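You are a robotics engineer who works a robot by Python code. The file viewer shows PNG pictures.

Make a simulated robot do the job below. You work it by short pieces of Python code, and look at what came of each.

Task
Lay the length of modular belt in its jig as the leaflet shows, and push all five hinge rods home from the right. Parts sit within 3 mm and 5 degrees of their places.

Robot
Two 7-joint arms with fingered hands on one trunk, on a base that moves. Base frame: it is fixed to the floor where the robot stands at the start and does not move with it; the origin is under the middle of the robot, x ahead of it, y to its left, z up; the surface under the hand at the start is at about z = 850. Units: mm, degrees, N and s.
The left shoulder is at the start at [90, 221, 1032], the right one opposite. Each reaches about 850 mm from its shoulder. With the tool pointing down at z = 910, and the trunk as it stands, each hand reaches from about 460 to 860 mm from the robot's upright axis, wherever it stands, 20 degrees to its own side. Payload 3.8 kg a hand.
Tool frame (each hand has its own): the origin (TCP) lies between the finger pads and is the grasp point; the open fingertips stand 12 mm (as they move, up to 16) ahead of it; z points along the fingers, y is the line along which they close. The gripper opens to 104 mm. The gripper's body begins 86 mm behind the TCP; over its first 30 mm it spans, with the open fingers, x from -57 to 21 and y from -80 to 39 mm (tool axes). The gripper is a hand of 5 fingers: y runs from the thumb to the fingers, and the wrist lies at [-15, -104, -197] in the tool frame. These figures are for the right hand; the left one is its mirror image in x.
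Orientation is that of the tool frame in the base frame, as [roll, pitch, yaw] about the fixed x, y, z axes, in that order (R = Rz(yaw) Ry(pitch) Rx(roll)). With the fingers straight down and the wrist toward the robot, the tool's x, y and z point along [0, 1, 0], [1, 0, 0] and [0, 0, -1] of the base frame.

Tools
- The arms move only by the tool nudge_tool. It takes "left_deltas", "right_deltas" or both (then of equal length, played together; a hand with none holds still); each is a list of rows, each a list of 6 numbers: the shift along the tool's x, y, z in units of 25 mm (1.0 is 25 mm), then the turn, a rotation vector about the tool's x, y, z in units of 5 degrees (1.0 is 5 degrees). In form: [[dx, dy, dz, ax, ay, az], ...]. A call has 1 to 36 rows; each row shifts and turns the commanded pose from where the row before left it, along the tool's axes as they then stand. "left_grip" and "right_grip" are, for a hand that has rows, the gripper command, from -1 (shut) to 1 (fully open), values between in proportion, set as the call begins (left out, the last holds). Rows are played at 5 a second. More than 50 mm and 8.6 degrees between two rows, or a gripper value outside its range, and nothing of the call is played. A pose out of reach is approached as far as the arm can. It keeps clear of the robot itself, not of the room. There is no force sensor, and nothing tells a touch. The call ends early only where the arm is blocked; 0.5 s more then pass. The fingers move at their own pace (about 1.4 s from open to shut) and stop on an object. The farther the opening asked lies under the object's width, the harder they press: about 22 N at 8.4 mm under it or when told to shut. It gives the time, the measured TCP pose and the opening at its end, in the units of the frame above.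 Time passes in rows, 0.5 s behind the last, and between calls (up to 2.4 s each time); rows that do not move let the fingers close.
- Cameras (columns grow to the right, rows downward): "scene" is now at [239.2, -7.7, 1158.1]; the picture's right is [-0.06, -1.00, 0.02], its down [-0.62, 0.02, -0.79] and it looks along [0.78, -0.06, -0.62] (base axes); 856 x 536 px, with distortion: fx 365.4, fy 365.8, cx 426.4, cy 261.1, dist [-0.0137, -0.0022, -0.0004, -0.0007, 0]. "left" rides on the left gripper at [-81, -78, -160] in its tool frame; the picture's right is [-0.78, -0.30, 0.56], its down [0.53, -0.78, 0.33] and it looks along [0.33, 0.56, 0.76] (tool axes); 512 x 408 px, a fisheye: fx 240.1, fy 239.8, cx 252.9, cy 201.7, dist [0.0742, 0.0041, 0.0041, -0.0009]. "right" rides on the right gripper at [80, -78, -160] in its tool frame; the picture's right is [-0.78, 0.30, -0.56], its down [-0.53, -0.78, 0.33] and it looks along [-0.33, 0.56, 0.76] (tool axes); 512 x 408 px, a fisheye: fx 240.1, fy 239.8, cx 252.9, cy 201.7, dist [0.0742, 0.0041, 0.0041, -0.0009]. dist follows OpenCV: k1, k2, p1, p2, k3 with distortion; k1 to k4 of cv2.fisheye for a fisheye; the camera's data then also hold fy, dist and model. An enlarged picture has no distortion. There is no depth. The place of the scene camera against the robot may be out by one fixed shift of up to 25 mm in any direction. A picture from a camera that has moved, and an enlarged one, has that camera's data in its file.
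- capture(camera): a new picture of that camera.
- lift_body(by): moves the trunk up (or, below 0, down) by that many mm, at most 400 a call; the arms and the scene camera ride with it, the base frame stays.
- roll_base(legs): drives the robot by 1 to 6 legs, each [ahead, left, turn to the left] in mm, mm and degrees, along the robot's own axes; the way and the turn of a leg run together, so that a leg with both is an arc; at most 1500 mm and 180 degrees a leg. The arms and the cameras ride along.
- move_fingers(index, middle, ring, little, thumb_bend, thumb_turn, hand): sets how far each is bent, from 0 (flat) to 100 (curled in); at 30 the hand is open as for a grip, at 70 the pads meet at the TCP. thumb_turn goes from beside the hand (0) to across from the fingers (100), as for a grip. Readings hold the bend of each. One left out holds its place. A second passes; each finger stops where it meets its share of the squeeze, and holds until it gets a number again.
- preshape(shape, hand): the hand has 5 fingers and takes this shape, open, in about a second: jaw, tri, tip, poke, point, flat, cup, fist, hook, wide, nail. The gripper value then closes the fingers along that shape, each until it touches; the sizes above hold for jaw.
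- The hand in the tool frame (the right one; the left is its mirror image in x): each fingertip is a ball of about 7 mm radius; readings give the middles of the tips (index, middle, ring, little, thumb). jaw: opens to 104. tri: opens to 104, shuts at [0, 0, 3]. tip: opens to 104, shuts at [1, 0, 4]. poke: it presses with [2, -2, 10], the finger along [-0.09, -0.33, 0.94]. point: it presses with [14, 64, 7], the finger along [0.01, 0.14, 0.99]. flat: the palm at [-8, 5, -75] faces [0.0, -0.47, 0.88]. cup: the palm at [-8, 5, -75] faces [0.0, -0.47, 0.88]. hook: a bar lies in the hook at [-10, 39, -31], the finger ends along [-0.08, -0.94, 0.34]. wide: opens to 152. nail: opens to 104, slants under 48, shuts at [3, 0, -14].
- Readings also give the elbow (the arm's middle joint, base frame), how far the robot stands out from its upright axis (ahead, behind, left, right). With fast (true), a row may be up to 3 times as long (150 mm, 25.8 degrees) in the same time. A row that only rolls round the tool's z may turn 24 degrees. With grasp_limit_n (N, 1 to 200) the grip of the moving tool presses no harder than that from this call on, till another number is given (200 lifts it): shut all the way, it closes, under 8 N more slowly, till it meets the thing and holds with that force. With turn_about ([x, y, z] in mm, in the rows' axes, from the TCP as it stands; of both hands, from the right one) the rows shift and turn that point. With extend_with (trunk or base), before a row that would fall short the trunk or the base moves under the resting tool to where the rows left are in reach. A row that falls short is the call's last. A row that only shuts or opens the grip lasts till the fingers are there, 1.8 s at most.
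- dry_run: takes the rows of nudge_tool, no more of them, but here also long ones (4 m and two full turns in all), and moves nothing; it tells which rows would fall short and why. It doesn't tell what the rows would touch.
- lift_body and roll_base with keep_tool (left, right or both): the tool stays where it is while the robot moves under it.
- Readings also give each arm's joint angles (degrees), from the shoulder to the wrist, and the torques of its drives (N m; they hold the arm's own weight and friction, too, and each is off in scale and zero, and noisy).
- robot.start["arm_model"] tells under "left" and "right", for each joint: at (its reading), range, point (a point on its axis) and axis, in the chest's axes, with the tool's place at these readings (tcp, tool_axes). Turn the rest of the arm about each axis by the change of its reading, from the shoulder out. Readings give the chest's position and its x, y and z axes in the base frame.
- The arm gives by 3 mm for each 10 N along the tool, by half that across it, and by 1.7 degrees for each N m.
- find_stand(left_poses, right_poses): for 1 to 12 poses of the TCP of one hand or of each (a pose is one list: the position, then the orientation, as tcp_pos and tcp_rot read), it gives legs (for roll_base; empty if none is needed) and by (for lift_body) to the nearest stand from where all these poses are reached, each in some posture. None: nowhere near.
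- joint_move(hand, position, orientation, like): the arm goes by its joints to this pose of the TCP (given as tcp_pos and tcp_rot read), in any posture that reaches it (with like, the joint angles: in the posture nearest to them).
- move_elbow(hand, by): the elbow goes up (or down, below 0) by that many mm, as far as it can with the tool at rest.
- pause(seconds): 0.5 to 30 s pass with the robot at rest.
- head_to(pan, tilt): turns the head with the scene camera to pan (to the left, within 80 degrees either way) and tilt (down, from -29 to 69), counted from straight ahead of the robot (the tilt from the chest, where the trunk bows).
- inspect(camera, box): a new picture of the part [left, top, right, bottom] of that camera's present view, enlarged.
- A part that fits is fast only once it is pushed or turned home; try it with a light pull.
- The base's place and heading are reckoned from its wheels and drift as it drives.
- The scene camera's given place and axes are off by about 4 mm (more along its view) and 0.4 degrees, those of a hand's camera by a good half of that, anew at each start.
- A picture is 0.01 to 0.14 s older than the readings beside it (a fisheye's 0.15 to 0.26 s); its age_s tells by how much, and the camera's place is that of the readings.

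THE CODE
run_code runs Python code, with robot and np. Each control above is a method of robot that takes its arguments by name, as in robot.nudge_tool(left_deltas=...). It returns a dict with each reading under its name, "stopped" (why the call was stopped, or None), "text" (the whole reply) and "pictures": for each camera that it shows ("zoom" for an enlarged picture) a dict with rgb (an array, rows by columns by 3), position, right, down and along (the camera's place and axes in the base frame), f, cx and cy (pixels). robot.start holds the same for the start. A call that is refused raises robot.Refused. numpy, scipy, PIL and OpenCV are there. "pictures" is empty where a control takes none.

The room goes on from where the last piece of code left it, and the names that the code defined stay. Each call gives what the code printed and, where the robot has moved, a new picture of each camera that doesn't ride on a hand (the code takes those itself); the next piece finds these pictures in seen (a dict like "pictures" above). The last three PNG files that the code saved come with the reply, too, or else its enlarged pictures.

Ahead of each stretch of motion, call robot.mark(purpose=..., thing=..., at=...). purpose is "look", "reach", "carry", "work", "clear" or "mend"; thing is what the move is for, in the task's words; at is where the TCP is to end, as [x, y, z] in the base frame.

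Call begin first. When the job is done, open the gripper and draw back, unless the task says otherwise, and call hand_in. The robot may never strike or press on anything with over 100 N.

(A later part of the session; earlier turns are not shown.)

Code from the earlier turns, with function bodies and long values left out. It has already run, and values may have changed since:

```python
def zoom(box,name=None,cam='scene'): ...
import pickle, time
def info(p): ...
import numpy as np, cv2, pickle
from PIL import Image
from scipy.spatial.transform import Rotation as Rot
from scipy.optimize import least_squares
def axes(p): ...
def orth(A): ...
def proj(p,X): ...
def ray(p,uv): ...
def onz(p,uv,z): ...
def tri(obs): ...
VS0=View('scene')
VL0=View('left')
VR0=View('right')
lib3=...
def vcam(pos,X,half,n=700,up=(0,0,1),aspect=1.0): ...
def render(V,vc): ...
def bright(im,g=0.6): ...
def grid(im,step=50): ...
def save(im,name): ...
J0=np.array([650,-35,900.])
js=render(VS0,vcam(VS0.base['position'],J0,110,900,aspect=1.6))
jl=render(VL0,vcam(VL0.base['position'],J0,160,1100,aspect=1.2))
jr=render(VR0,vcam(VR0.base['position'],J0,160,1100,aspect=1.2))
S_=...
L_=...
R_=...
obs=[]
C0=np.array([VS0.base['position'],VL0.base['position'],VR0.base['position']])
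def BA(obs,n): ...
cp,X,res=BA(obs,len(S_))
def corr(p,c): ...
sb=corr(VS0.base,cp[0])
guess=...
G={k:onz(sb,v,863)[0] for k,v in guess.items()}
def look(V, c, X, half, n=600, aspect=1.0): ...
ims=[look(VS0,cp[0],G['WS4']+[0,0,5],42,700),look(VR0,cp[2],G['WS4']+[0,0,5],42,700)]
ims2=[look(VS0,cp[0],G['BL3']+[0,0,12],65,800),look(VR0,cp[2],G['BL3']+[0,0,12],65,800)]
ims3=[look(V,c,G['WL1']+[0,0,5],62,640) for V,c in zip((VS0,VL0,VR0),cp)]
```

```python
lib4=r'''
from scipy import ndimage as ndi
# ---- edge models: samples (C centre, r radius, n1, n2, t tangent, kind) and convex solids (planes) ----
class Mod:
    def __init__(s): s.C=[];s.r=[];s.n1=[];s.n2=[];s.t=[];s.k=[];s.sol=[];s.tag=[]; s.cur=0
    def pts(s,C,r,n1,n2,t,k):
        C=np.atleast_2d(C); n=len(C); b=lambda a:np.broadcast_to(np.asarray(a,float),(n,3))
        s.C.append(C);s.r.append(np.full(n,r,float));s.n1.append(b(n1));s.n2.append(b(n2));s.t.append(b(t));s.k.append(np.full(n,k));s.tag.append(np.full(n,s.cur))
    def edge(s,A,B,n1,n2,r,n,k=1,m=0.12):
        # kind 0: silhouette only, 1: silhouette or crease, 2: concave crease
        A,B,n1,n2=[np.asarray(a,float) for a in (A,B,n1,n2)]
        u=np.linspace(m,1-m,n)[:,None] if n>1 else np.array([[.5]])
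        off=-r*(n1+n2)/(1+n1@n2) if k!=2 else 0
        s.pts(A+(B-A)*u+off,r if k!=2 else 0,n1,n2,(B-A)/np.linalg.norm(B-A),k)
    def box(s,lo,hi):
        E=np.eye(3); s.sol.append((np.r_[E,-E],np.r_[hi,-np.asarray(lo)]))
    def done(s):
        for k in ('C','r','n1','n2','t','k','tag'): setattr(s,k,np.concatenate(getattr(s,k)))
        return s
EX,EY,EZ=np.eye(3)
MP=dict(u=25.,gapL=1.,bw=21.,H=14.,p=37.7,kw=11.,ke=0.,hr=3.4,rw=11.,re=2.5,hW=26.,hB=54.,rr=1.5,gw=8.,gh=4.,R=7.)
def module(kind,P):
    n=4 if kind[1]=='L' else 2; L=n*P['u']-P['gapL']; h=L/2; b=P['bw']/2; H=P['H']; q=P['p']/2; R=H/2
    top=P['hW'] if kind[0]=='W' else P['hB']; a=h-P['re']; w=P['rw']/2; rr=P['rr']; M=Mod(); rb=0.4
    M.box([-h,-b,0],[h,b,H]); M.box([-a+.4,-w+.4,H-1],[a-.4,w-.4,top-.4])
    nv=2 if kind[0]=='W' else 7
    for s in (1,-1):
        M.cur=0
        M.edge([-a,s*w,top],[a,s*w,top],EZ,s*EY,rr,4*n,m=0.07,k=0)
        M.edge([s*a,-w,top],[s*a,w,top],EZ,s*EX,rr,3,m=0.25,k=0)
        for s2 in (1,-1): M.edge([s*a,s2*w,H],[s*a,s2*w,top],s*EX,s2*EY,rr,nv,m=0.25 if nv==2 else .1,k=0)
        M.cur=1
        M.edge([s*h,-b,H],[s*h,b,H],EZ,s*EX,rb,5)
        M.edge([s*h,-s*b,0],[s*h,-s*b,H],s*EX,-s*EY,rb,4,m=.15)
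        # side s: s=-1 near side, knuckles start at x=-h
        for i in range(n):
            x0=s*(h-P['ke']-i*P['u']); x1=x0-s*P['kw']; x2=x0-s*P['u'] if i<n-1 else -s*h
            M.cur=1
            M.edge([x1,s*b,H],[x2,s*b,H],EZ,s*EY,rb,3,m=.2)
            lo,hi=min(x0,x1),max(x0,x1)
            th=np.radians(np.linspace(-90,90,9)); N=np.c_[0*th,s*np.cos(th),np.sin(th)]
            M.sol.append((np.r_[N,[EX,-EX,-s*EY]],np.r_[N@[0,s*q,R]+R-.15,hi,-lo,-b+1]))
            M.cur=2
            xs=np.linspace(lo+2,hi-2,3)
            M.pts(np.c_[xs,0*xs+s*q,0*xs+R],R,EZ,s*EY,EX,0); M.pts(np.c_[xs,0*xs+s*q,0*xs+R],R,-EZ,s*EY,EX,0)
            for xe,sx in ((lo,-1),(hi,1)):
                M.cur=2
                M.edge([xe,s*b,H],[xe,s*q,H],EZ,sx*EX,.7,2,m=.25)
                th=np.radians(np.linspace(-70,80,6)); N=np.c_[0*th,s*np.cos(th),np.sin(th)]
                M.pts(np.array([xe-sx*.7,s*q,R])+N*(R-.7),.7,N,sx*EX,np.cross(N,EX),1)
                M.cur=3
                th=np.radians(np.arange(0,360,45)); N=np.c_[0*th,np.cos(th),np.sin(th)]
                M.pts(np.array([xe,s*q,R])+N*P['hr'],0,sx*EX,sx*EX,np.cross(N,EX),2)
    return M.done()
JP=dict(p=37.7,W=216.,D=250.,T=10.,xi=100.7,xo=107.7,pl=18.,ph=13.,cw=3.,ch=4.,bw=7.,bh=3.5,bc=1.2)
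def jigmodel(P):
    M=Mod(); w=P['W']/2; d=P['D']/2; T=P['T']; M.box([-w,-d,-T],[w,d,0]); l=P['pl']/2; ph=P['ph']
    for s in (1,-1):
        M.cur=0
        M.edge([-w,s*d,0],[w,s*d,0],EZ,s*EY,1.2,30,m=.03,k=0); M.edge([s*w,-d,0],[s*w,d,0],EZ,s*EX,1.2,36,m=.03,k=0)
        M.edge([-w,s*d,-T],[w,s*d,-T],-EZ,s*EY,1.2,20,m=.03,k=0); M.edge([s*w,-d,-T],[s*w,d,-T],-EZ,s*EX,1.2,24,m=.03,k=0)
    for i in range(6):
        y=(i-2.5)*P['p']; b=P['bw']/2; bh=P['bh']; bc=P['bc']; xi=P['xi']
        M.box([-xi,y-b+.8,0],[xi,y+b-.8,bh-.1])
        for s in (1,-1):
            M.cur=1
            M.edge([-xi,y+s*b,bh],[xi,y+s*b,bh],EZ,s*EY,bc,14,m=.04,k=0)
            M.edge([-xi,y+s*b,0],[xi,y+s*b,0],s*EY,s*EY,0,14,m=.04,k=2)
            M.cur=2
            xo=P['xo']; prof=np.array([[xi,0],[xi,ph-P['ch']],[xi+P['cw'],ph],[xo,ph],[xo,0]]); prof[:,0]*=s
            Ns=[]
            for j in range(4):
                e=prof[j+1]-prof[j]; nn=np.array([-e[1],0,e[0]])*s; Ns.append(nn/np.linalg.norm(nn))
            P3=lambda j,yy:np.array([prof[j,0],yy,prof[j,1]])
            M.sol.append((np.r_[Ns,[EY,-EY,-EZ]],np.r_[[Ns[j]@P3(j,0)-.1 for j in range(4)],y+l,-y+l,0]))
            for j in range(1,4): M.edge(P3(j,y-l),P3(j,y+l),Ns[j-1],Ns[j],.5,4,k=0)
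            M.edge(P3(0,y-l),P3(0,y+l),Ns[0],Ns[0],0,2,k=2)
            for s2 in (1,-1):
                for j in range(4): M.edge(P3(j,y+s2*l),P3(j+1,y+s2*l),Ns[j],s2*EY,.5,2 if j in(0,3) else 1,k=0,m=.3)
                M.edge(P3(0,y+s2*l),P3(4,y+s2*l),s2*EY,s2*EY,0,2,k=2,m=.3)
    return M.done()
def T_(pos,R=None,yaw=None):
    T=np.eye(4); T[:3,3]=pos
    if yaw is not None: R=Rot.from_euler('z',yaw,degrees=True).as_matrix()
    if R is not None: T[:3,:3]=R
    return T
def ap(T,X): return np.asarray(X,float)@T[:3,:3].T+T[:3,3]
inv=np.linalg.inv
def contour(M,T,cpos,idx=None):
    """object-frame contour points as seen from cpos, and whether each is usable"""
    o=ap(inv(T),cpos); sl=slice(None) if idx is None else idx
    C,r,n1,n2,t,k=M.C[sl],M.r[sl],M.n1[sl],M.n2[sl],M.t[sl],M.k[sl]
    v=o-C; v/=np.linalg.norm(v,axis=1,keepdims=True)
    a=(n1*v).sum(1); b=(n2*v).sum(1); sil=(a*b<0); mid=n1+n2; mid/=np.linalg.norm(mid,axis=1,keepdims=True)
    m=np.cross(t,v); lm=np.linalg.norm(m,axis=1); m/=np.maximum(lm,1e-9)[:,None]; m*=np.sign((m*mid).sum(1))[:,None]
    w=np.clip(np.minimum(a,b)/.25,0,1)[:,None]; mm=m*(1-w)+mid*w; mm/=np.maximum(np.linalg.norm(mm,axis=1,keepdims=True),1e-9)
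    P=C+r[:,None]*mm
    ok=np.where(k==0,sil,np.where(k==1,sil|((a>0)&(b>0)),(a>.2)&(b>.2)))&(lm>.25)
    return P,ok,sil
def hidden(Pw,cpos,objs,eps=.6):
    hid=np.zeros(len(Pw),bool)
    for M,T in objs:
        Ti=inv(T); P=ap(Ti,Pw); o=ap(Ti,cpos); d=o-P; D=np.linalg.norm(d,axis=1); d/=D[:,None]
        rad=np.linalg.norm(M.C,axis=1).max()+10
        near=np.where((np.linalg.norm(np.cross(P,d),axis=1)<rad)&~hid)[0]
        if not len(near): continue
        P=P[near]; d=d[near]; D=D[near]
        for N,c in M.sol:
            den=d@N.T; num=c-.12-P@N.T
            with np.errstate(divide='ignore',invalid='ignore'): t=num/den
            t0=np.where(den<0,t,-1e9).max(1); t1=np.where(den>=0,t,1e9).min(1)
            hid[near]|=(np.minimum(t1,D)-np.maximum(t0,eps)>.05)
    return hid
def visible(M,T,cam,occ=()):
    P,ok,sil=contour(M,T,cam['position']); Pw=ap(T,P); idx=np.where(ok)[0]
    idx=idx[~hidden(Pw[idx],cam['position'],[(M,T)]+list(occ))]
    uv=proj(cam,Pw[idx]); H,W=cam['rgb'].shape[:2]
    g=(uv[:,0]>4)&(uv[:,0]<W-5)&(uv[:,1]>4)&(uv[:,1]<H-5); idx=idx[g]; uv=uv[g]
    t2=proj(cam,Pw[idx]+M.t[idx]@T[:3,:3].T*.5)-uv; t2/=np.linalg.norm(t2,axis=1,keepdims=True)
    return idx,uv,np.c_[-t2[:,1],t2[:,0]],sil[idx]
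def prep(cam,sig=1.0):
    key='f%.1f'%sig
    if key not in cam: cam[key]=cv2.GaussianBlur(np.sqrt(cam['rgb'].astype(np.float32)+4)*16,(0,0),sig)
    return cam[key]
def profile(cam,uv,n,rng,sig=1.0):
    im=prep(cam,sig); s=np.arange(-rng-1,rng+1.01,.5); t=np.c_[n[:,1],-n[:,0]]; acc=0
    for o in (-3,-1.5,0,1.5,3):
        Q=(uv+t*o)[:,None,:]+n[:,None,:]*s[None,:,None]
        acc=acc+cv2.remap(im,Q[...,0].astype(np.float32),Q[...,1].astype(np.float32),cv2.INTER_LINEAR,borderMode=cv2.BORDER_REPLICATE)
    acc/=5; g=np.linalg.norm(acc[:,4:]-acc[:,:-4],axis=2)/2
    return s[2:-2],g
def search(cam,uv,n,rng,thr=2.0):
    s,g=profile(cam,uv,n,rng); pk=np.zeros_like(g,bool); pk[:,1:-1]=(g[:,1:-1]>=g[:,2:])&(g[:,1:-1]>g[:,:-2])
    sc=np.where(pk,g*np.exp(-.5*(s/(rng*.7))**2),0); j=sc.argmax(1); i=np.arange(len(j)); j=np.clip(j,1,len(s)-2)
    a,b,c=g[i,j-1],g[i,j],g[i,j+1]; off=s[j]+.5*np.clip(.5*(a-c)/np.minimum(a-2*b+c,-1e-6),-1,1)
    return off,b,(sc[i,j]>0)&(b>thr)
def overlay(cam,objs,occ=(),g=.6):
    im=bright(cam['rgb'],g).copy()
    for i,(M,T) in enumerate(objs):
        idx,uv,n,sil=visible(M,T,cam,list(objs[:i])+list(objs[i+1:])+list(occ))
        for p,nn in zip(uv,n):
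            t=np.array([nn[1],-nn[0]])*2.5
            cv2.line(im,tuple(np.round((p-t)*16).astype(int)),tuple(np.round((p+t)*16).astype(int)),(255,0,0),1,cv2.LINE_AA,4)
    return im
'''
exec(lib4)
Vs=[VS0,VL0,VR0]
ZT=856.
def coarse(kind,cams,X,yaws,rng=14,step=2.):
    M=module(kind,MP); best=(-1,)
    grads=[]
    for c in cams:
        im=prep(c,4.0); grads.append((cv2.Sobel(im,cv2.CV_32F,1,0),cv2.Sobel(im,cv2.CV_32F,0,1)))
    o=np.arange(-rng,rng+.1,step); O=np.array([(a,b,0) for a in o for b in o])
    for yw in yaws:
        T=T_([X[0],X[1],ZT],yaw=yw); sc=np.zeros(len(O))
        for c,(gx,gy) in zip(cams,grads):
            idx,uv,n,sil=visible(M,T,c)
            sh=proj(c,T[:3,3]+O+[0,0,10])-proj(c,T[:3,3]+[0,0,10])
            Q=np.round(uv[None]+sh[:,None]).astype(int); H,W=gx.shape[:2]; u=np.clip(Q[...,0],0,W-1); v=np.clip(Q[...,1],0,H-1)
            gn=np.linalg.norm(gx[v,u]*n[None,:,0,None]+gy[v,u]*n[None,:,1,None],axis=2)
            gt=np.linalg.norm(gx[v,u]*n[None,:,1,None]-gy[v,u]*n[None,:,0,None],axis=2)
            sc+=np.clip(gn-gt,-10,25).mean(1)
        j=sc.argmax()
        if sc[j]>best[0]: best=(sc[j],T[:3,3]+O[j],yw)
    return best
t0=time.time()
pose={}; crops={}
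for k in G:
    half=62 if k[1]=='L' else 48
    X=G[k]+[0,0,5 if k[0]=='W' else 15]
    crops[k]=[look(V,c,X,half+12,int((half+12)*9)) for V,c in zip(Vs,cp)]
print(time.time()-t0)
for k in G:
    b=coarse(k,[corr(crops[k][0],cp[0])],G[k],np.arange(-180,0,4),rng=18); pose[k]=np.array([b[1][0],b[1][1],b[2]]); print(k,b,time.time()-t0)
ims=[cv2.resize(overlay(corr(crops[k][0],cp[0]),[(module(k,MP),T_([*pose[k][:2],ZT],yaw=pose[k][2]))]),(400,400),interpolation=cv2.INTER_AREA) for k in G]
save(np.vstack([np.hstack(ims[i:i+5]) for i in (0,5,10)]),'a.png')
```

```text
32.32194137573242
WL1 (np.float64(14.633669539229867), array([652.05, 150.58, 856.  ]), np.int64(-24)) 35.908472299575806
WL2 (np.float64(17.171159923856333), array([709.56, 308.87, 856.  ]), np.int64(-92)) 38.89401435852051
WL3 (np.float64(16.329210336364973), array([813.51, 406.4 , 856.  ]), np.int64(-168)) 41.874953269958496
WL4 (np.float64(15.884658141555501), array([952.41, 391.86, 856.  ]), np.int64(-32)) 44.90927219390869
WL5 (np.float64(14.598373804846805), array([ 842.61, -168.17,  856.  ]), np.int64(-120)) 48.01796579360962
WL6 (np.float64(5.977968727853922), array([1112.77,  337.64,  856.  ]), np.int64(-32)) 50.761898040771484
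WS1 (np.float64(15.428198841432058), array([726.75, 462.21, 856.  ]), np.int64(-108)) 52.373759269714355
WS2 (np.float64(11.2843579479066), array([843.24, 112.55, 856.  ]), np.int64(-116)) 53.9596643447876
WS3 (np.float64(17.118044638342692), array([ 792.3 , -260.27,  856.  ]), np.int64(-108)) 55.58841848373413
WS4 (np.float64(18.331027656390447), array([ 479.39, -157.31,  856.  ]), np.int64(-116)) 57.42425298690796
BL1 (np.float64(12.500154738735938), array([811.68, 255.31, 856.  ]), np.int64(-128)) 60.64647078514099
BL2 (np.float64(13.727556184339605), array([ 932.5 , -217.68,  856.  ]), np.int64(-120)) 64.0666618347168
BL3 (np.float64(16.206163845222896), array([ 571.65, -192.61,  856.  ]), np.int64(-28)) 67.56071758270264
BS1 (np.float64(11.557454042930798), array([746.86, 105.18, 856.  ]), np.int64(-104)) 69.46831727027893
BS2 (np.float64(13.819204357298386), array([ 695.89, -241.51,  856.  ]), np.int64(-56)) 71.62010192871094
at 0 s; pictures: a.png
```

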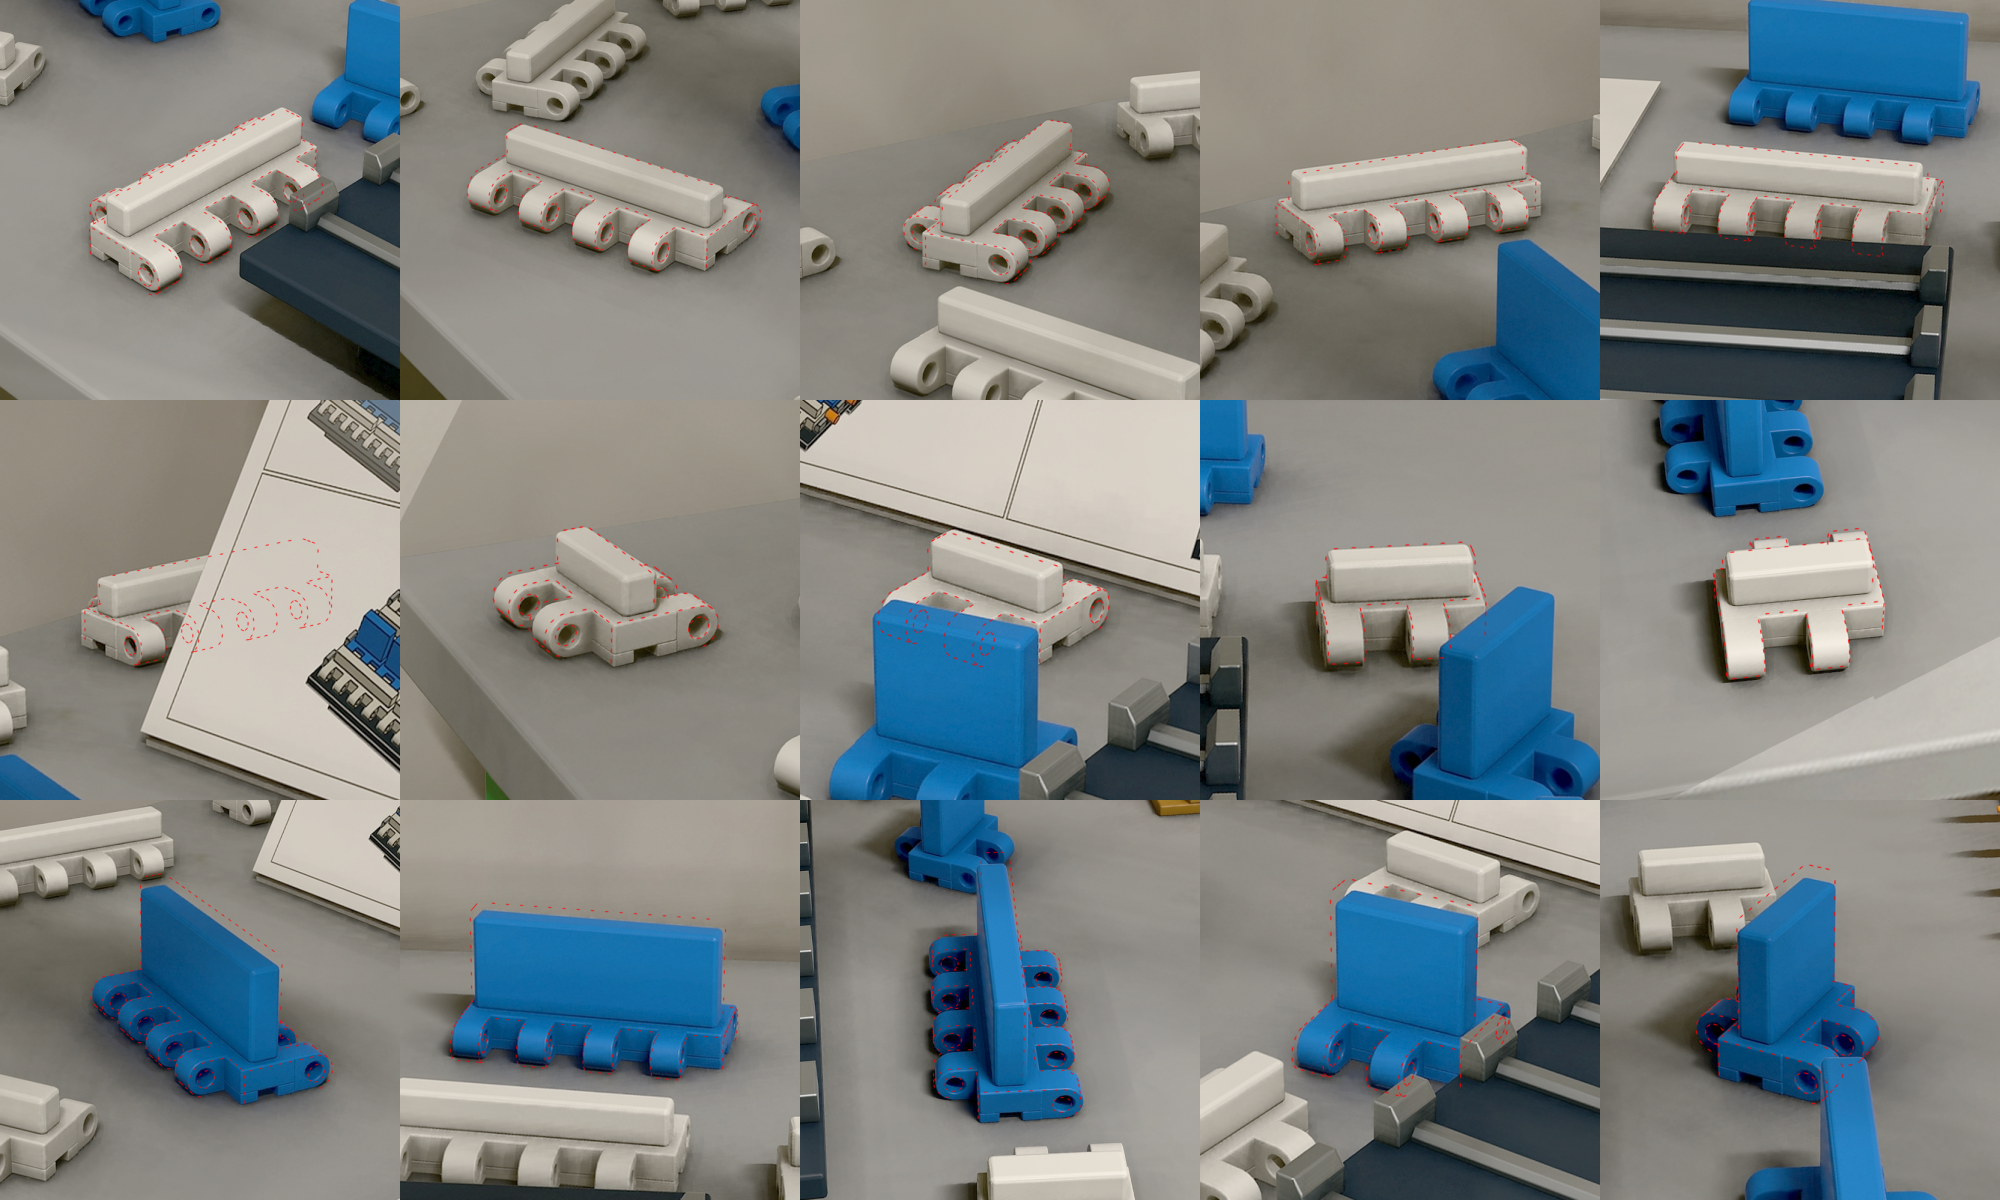

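```python
MP['hB']=50.; MP['hW']=26.
jc=X[:12].mean(0) if X.ndim==2 else None
Xp=BA(obs,len(S_))[1]
jc=Xp[:12].mean(0); dx=(Xp[6:12]-Xp[:6]).mean(0); jyaw=np.degrees(np.arctan2(dx[1],dx[0])); 
TJ=T_(jc,yaw=jyaw); TJ[:3,3]+=TJ[:3,1]*9+[0,0,-13]; print(TJ[:3,3],jyaw)
crops['J']=[look(V,c,TJ[:3,3],h,int(h*8),aspect=a) for V,c,h,a in zip(Vs,cp,(140,175,175),(1.4,1.1,1.1))]
use={k:[0,1,2] for k in G}; use['J']=[0,1,2]
use.update(WL2=[0,1],WL3=[0,2],WL4=[0],WL6=[],WS1=[0],BL1=[0,2],BL3=[0,2],WS4=[0,2])
names=list(G)
def unpack(x):
    cpx=x[:18].reshape(3,6); zt=x[18]; i=19
    Ts={}
    for k in names: Ts[k]=T_([x[i],x[i+1],zt],yaw=x[i+2]); i+=3
    Ts['J']=T_(x[i:i+3],yaw=x[i+3]); i+=4
    mp=dict(MP); jp=dict(JP)
    for k in mk: mp[k]=x[i]; i+=1
    for k in jk: jp[k]=x[i]; i+=1
    mp['p']=jp['p']
    return cpx,Ts,mp,jp
mk=['u','gapL','bw','H','kw','hr','rw','re','hW','hB']; jk=['p','W','D','T','xi','xo','pl','ph','cw','ch','bw','bh']
x=np.r_[cp.ravel(),ZT,np.concatenate([pose[k] for k in names]),TJ[:3,3],jyaw,[MP[k] for k in mk],[JP[k] for k in jk]]
x00=x.copy()
_mc={}
def getM(k,mp,jp):
    key=('J',tuple(jp.values())) if k=='J' else (k[:2],tuple(mp.values()))
    if key not in _mc:
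        if len(_mc)>300: _mc.clear()
        _mc[key]=jigmodel(jp) if k=='J' else module(k,mp)
    return _mc[key]
def step(x,rng,fs,free_shape=True):
    cpx,Ts,mp,jp=unpack(x); data=[]
    allo={k:(getM(k,mp,jp),Ts[k]) for k in Ts}
    for k in Ts:
        for c in use[k]:
            cam=corr(crops[k][c],cpx[c]); prep(crops[k][c]); cam['f1.0']=crops[k][c]['f1.0']
            idx,uv,n,sil=visible(*allo[k],cam,[allo[j] for j in allo if j!=k])
            if len(idx)<5: continue
            off,g,ok=search(cam,uv,n,rng)
            data.append((k,c,idx[ok],(uv+n*off[:,None])[ok],n[ok],np.where(sil[ok],1,.7)))
    def f(x):
        cpx,Ts,mp,jp=unpack(x); R=[]
        for k,c,idx,tg,n,w in data:
            cam=corr({kk:crops[k][c][kk] for kk in('position','right','down','along','f','cx','cy')},cpx[c]); P,_,_=contour(getM(k,mp,jp),Ts[k],cam['position'],idx)
            R.append(((proj(cam,ap(Ts[k],P))-tg)*n).sum(1)*w)
        return np.concatenate(R)
    sig=np.r_[np.array([[14]*3+[.3]*3,[1.7]*3+[.2]*3,[1.7]*3+[.2]*3]).ravel(),np.full(1+45+4,30.),np.full(len(mk)+len(jk),3. if free_shape else .01)]
    mu=x00.copy(); mu[:18]=0
    r0=f(x); Jm=np.array([(f(x+np.eye(len(x))[i]*1e-3)-r0)/1e-3 for i in range(len(x))]).T
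    d=np.zeros(len(x)); s0=2.0
    for it in range(12):
        r=r0+Jm@d; w=1/(1+(r/fs)**2)/s0**2
        Hs=Jm.T@(Jm*w[:,None])+np.diag(1/sig**2); d=np.linalg.solve(Hs,-Jm.T@(w*r0)-(x-mu)/sig**2)
    r=r0+Jm@d; print(len(r),'median',np.median(abs(r0)),np.median(abs(r)))
    return x+d,np.sqrt(np.diag(inv(Hs)))
t0=time.time()
for rng,fs in ((14,5),(12,4),(9,3),(7,2),(5,1.5),(4,1)):
    x,sd=step(x,rng,fs); print(time.time()-t0)
cpx,Ts,mp,jp=unpack(x)
print(cpx,x[18]); print(sd[:19]); print({k:round(v,2) for k,v in mp.items()}); print({k:round(v,2) for k,v in jp.items()}); print(x[19:64].reshape(-1,3),x[64:68])
allo=[(getM(k,mp,jp),Ts[k]) for k in Ts]
for c,nm in enumerate('abc'): save(overlay(corr(crops['J'][c],cpx[c]),allo),nm+'.png')
```

```text
[653.88 -36.41 896.26] -113.25973404983117
5719 median 3.1471727555617837 1.1079718969056007
6.4468092918396
5886 median 1.0791559927165597 0.7588029515036454
12.463271379470825
6036 median 0.7491839818656452 0.5139006532134129
19.37411403656006
6003 median 0.49553492516280345 0.4466434032883799
26.702045917510986
5981 median 0.4357738204300298 0.42068088047680796
33.538330078125
5925 median 0.41345058754087555 0.4002573077777085
40.17504072189331
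[[14.14  5.04 -6.31 -0.16 -0.18  0.57]
 [-0.93 -0.47 -3.81 -0.08  0.06 -0.05]
 [ 0.58  0.45  3.88 -0.31 -0.   -0.22]] 856.1331019004134
[1.66 1.28 1.37 0.01 0.02 0.12 1.23 1.37 1.21 0.02 0.04 0.12 1.25 1.39 1.21 0.02 0.03 0.12 2.63]
{'u': np.float64(24.9), 'gapL': np.float64(1.09), 'bw': np.float64(22.7), 'H': np.float64(13.48), 'p': np.float64(37.87), 'kw': np.float64(11.26), 'ke': 0.0, 'hr': np.float64(3.84), 'rw': np.float64(11.59), 're': np.float64(2.96), 'hW': np.float64(26.43), 'hB': np.float64(49.25), 'rr': 1.5, 'gw': 8.0, 'gh': 4.0, 'R': 7.0}
{'p': np.float64(37.87), 'W': np.float64(216.09), 'D': np.float64(249.7), 'T': np.float64(10.84), 'xi': np.float64(99.96), 'xo': np.float64(107.5), 'pl': np.float64(16.05), 'ph': np.float64(10.68), 'cw': np.float64(2.31), 'ch': np.float64(3.86), 'bw': np.float64(5.68), 'bh': np.float64(3.03), 'bc': 1.2}
[[ 656.43  149.8   -24.33]
 [ 712.31  308.78  -90.95]
 [ 818.71  407.49 -169.14]
 [ 959.29  391.44  -36.1 ]
 [ 844.49 -169.73 -118.1 ]
 [1112.77  337.64  -32.  ]
 [ 731.45  463.61 -105.49]
 [ 848.12  110.76 -116.78]
 [ 790.4  -261.44 -109.31]
 [ 479.38 -159.48 -117.23]
 [ 817.06  255.56 -128.27]
 [ 937.4  -221.84 -120.9 ]
 [ 572.42 -194.57  -26.52]
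 [ 752.2   103.13 -104.08]
 [ 697.37 -244.67  -56.3 ]] [ 651.8   -38.28  901.46 -112.81]
at 0 s; pictures: a.png, b.png, c.png
```

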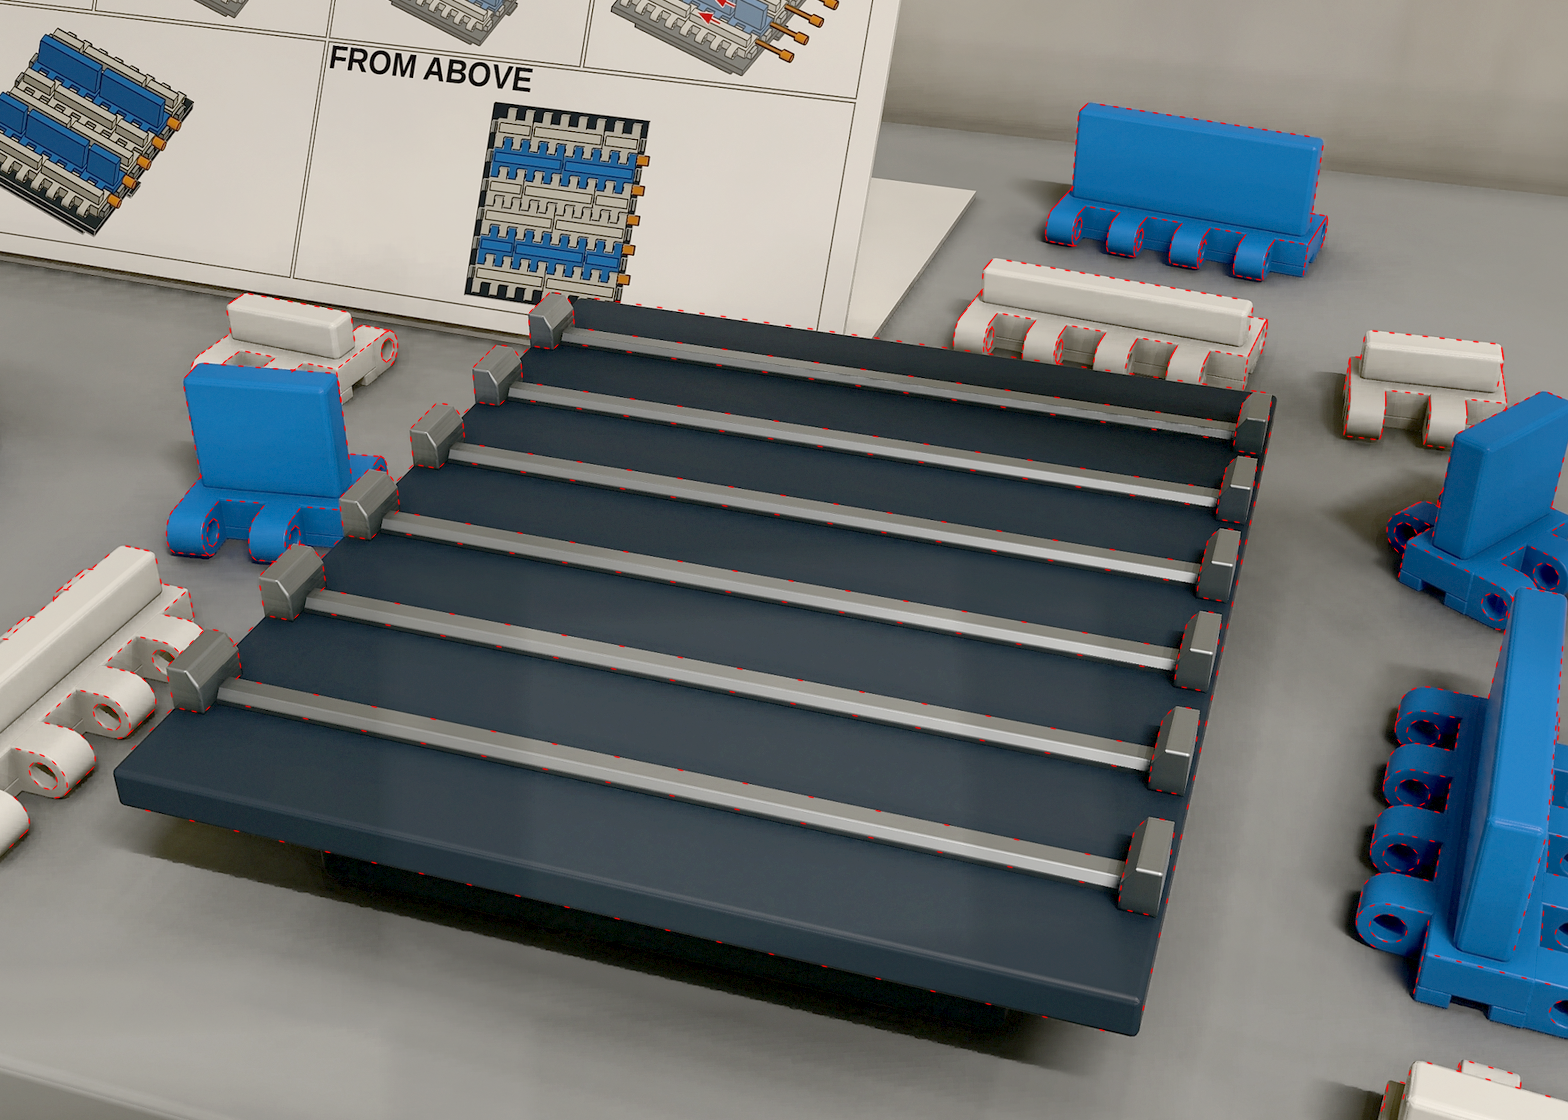

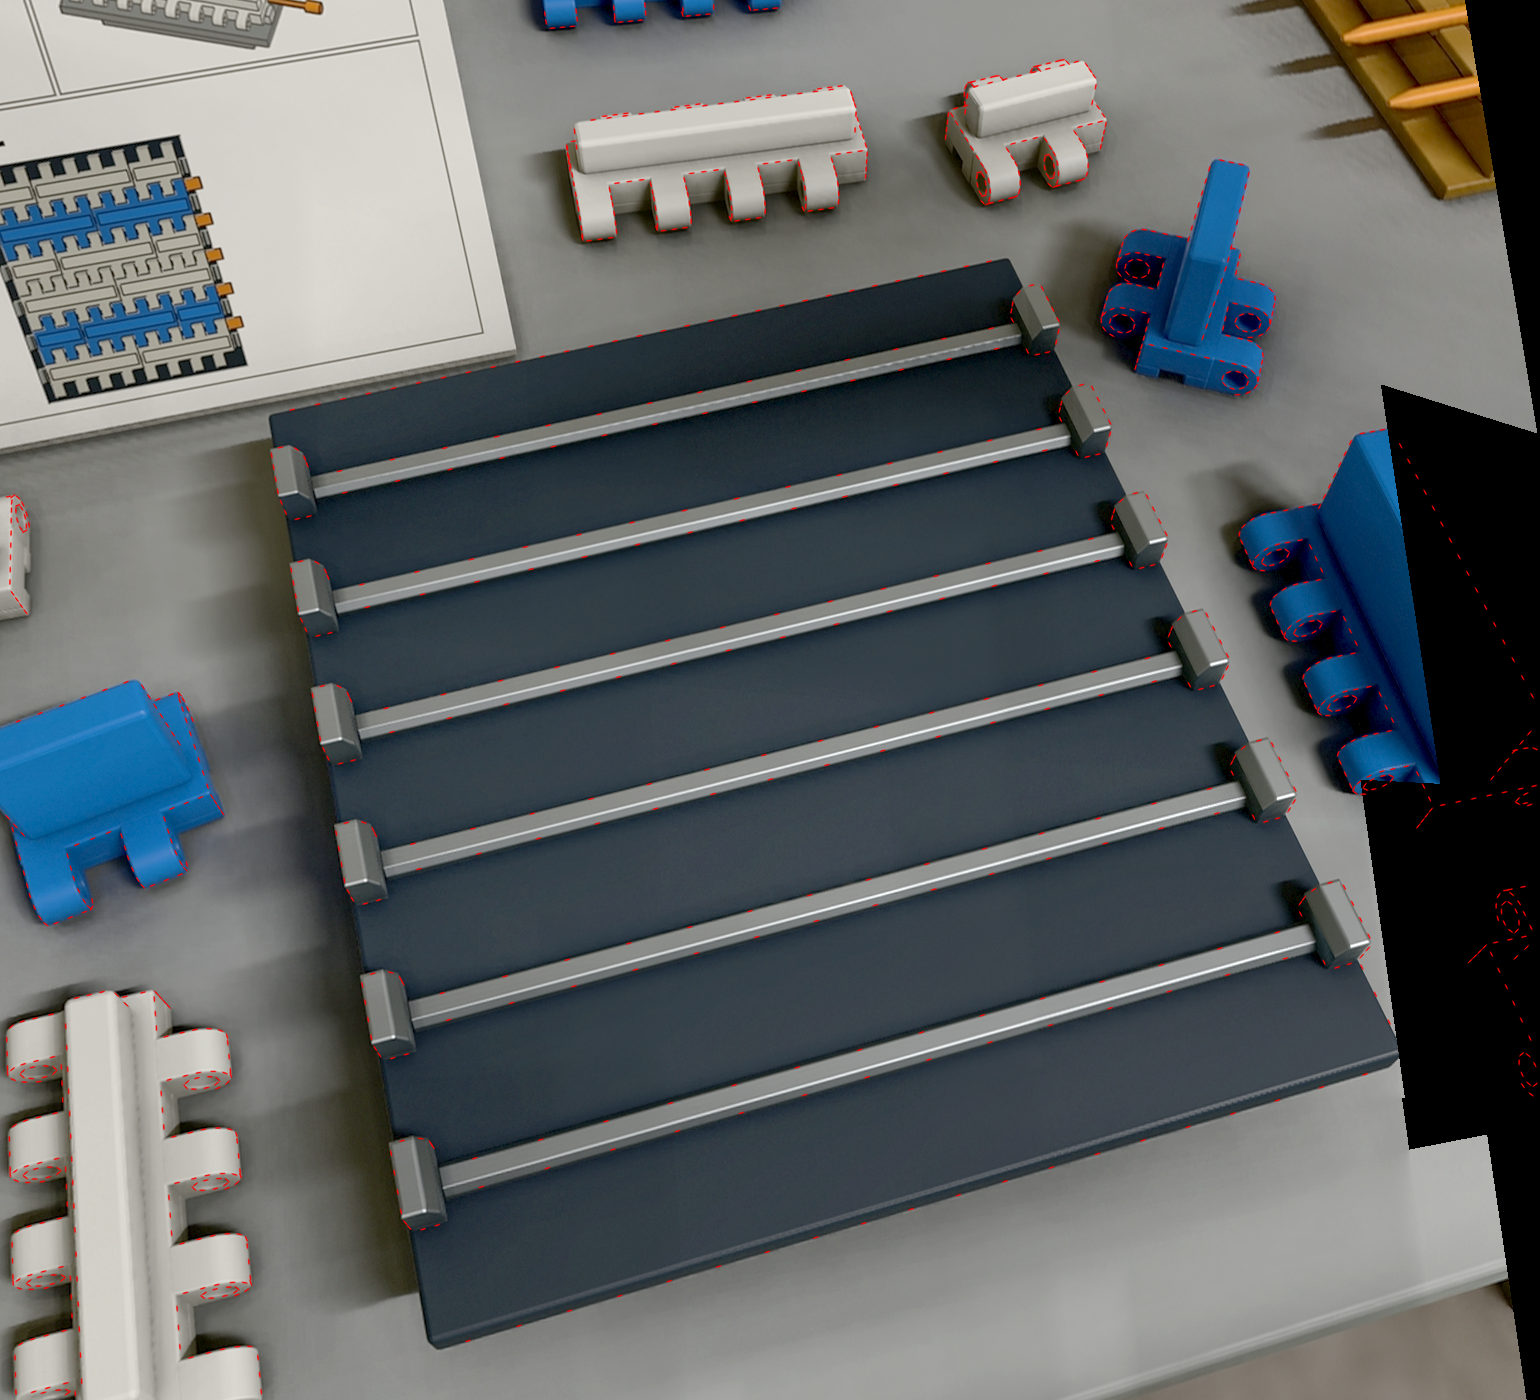

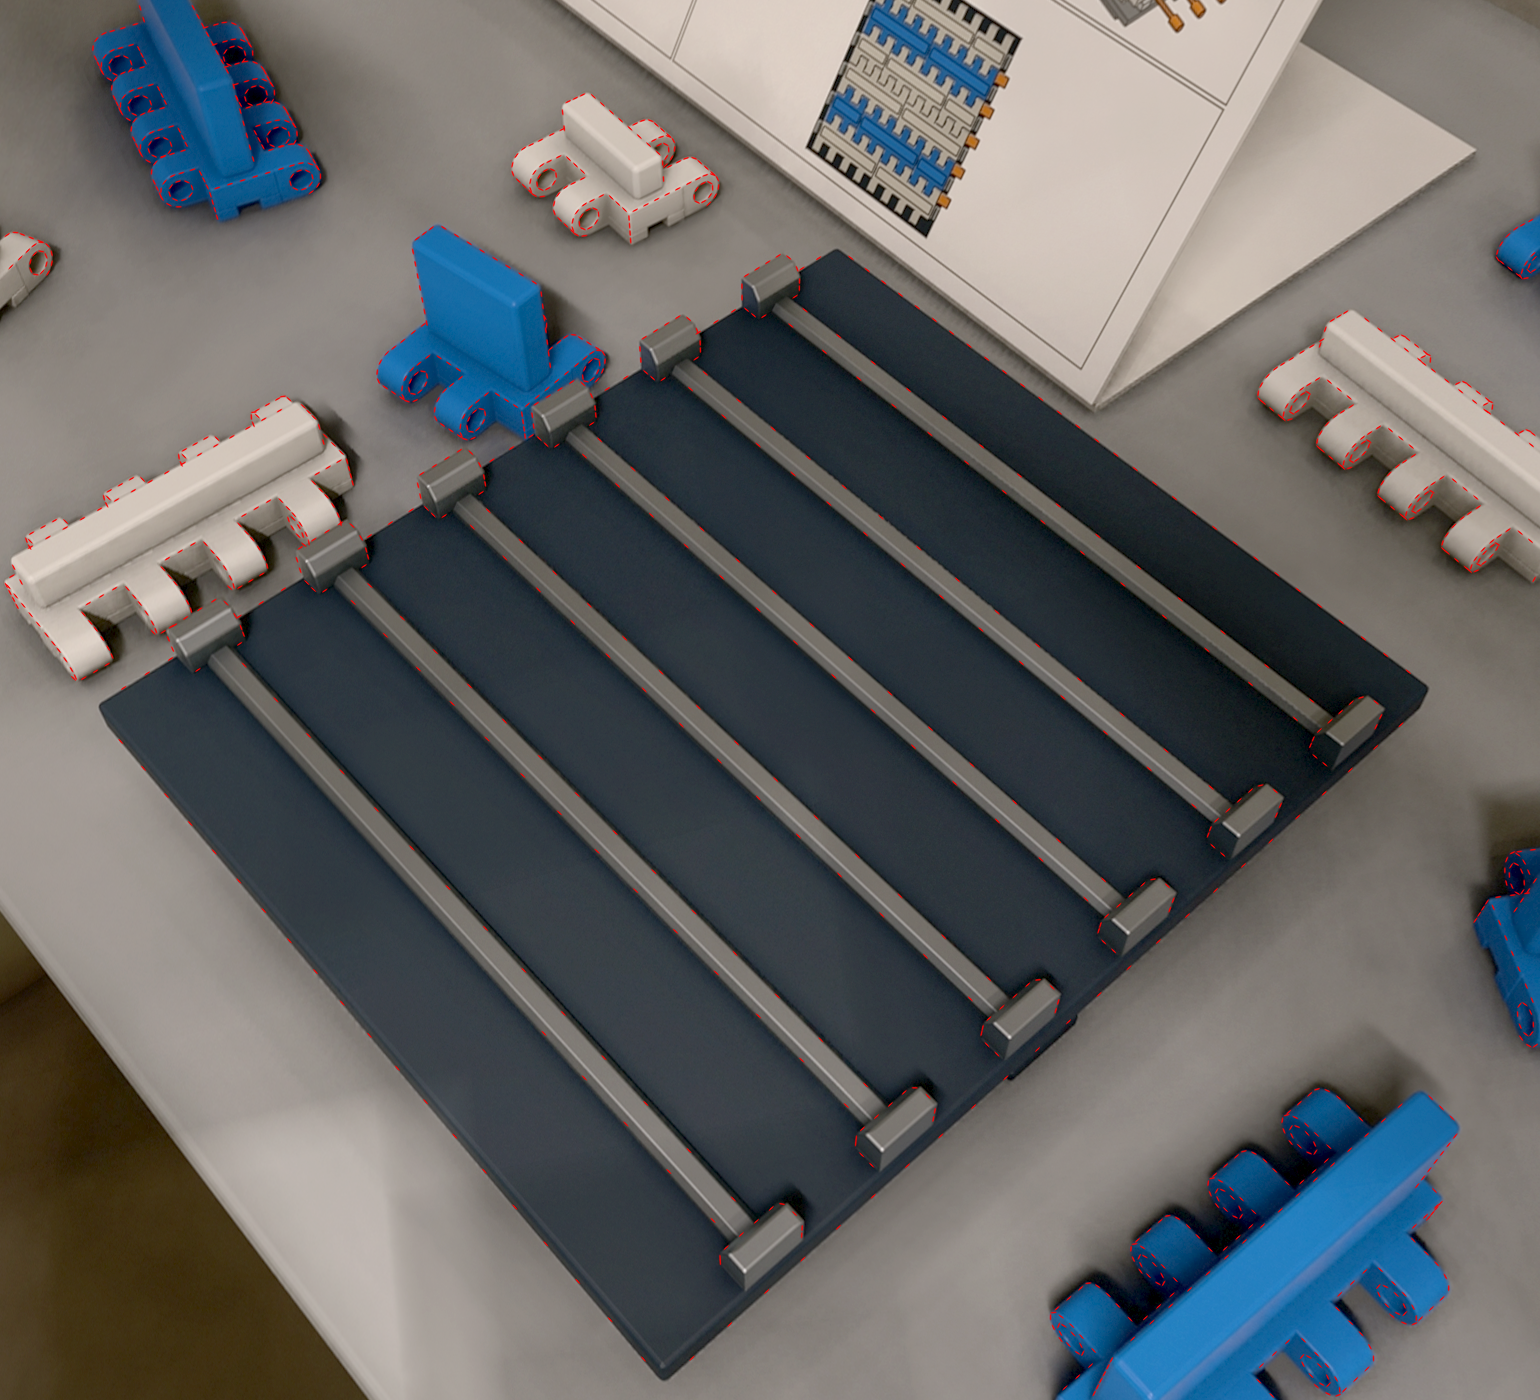

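```python
MP.update(mp); JP.update(jp); CP0=cpx.copy(); ZT=x[18]; TS0=dict(Ts); TJ=Ts['J'].copy()
sb=corr(VS0.base,CP0[0])
Xr=onz(sb,(715,215),885)[0]; print(Xr)
rs=corr(look(VS0,CP0[0],Xr,85,900,1.9),CP0[0]); save(grid(bright(rs['rgb'])),'a.png')
Xt=onz(sb,(640,200),890)[0]; print(Xt)
rr_=corr(look(VR0,CP0[2],Xt,90,800),CP0[2]); rl_=corr(look(VL0,CP0[1],Xt,90,800),CP0[1])
save(np.hstack([grid(bright(rl_['rgb'])),grid(bright(rr_['rgb']))]),'b.png')
```

```text
[ 694.1  -460.71  885.  ]
[ 731.48 -361.87  890.  ]
at 0 s; pictures: a.png, b.png
```

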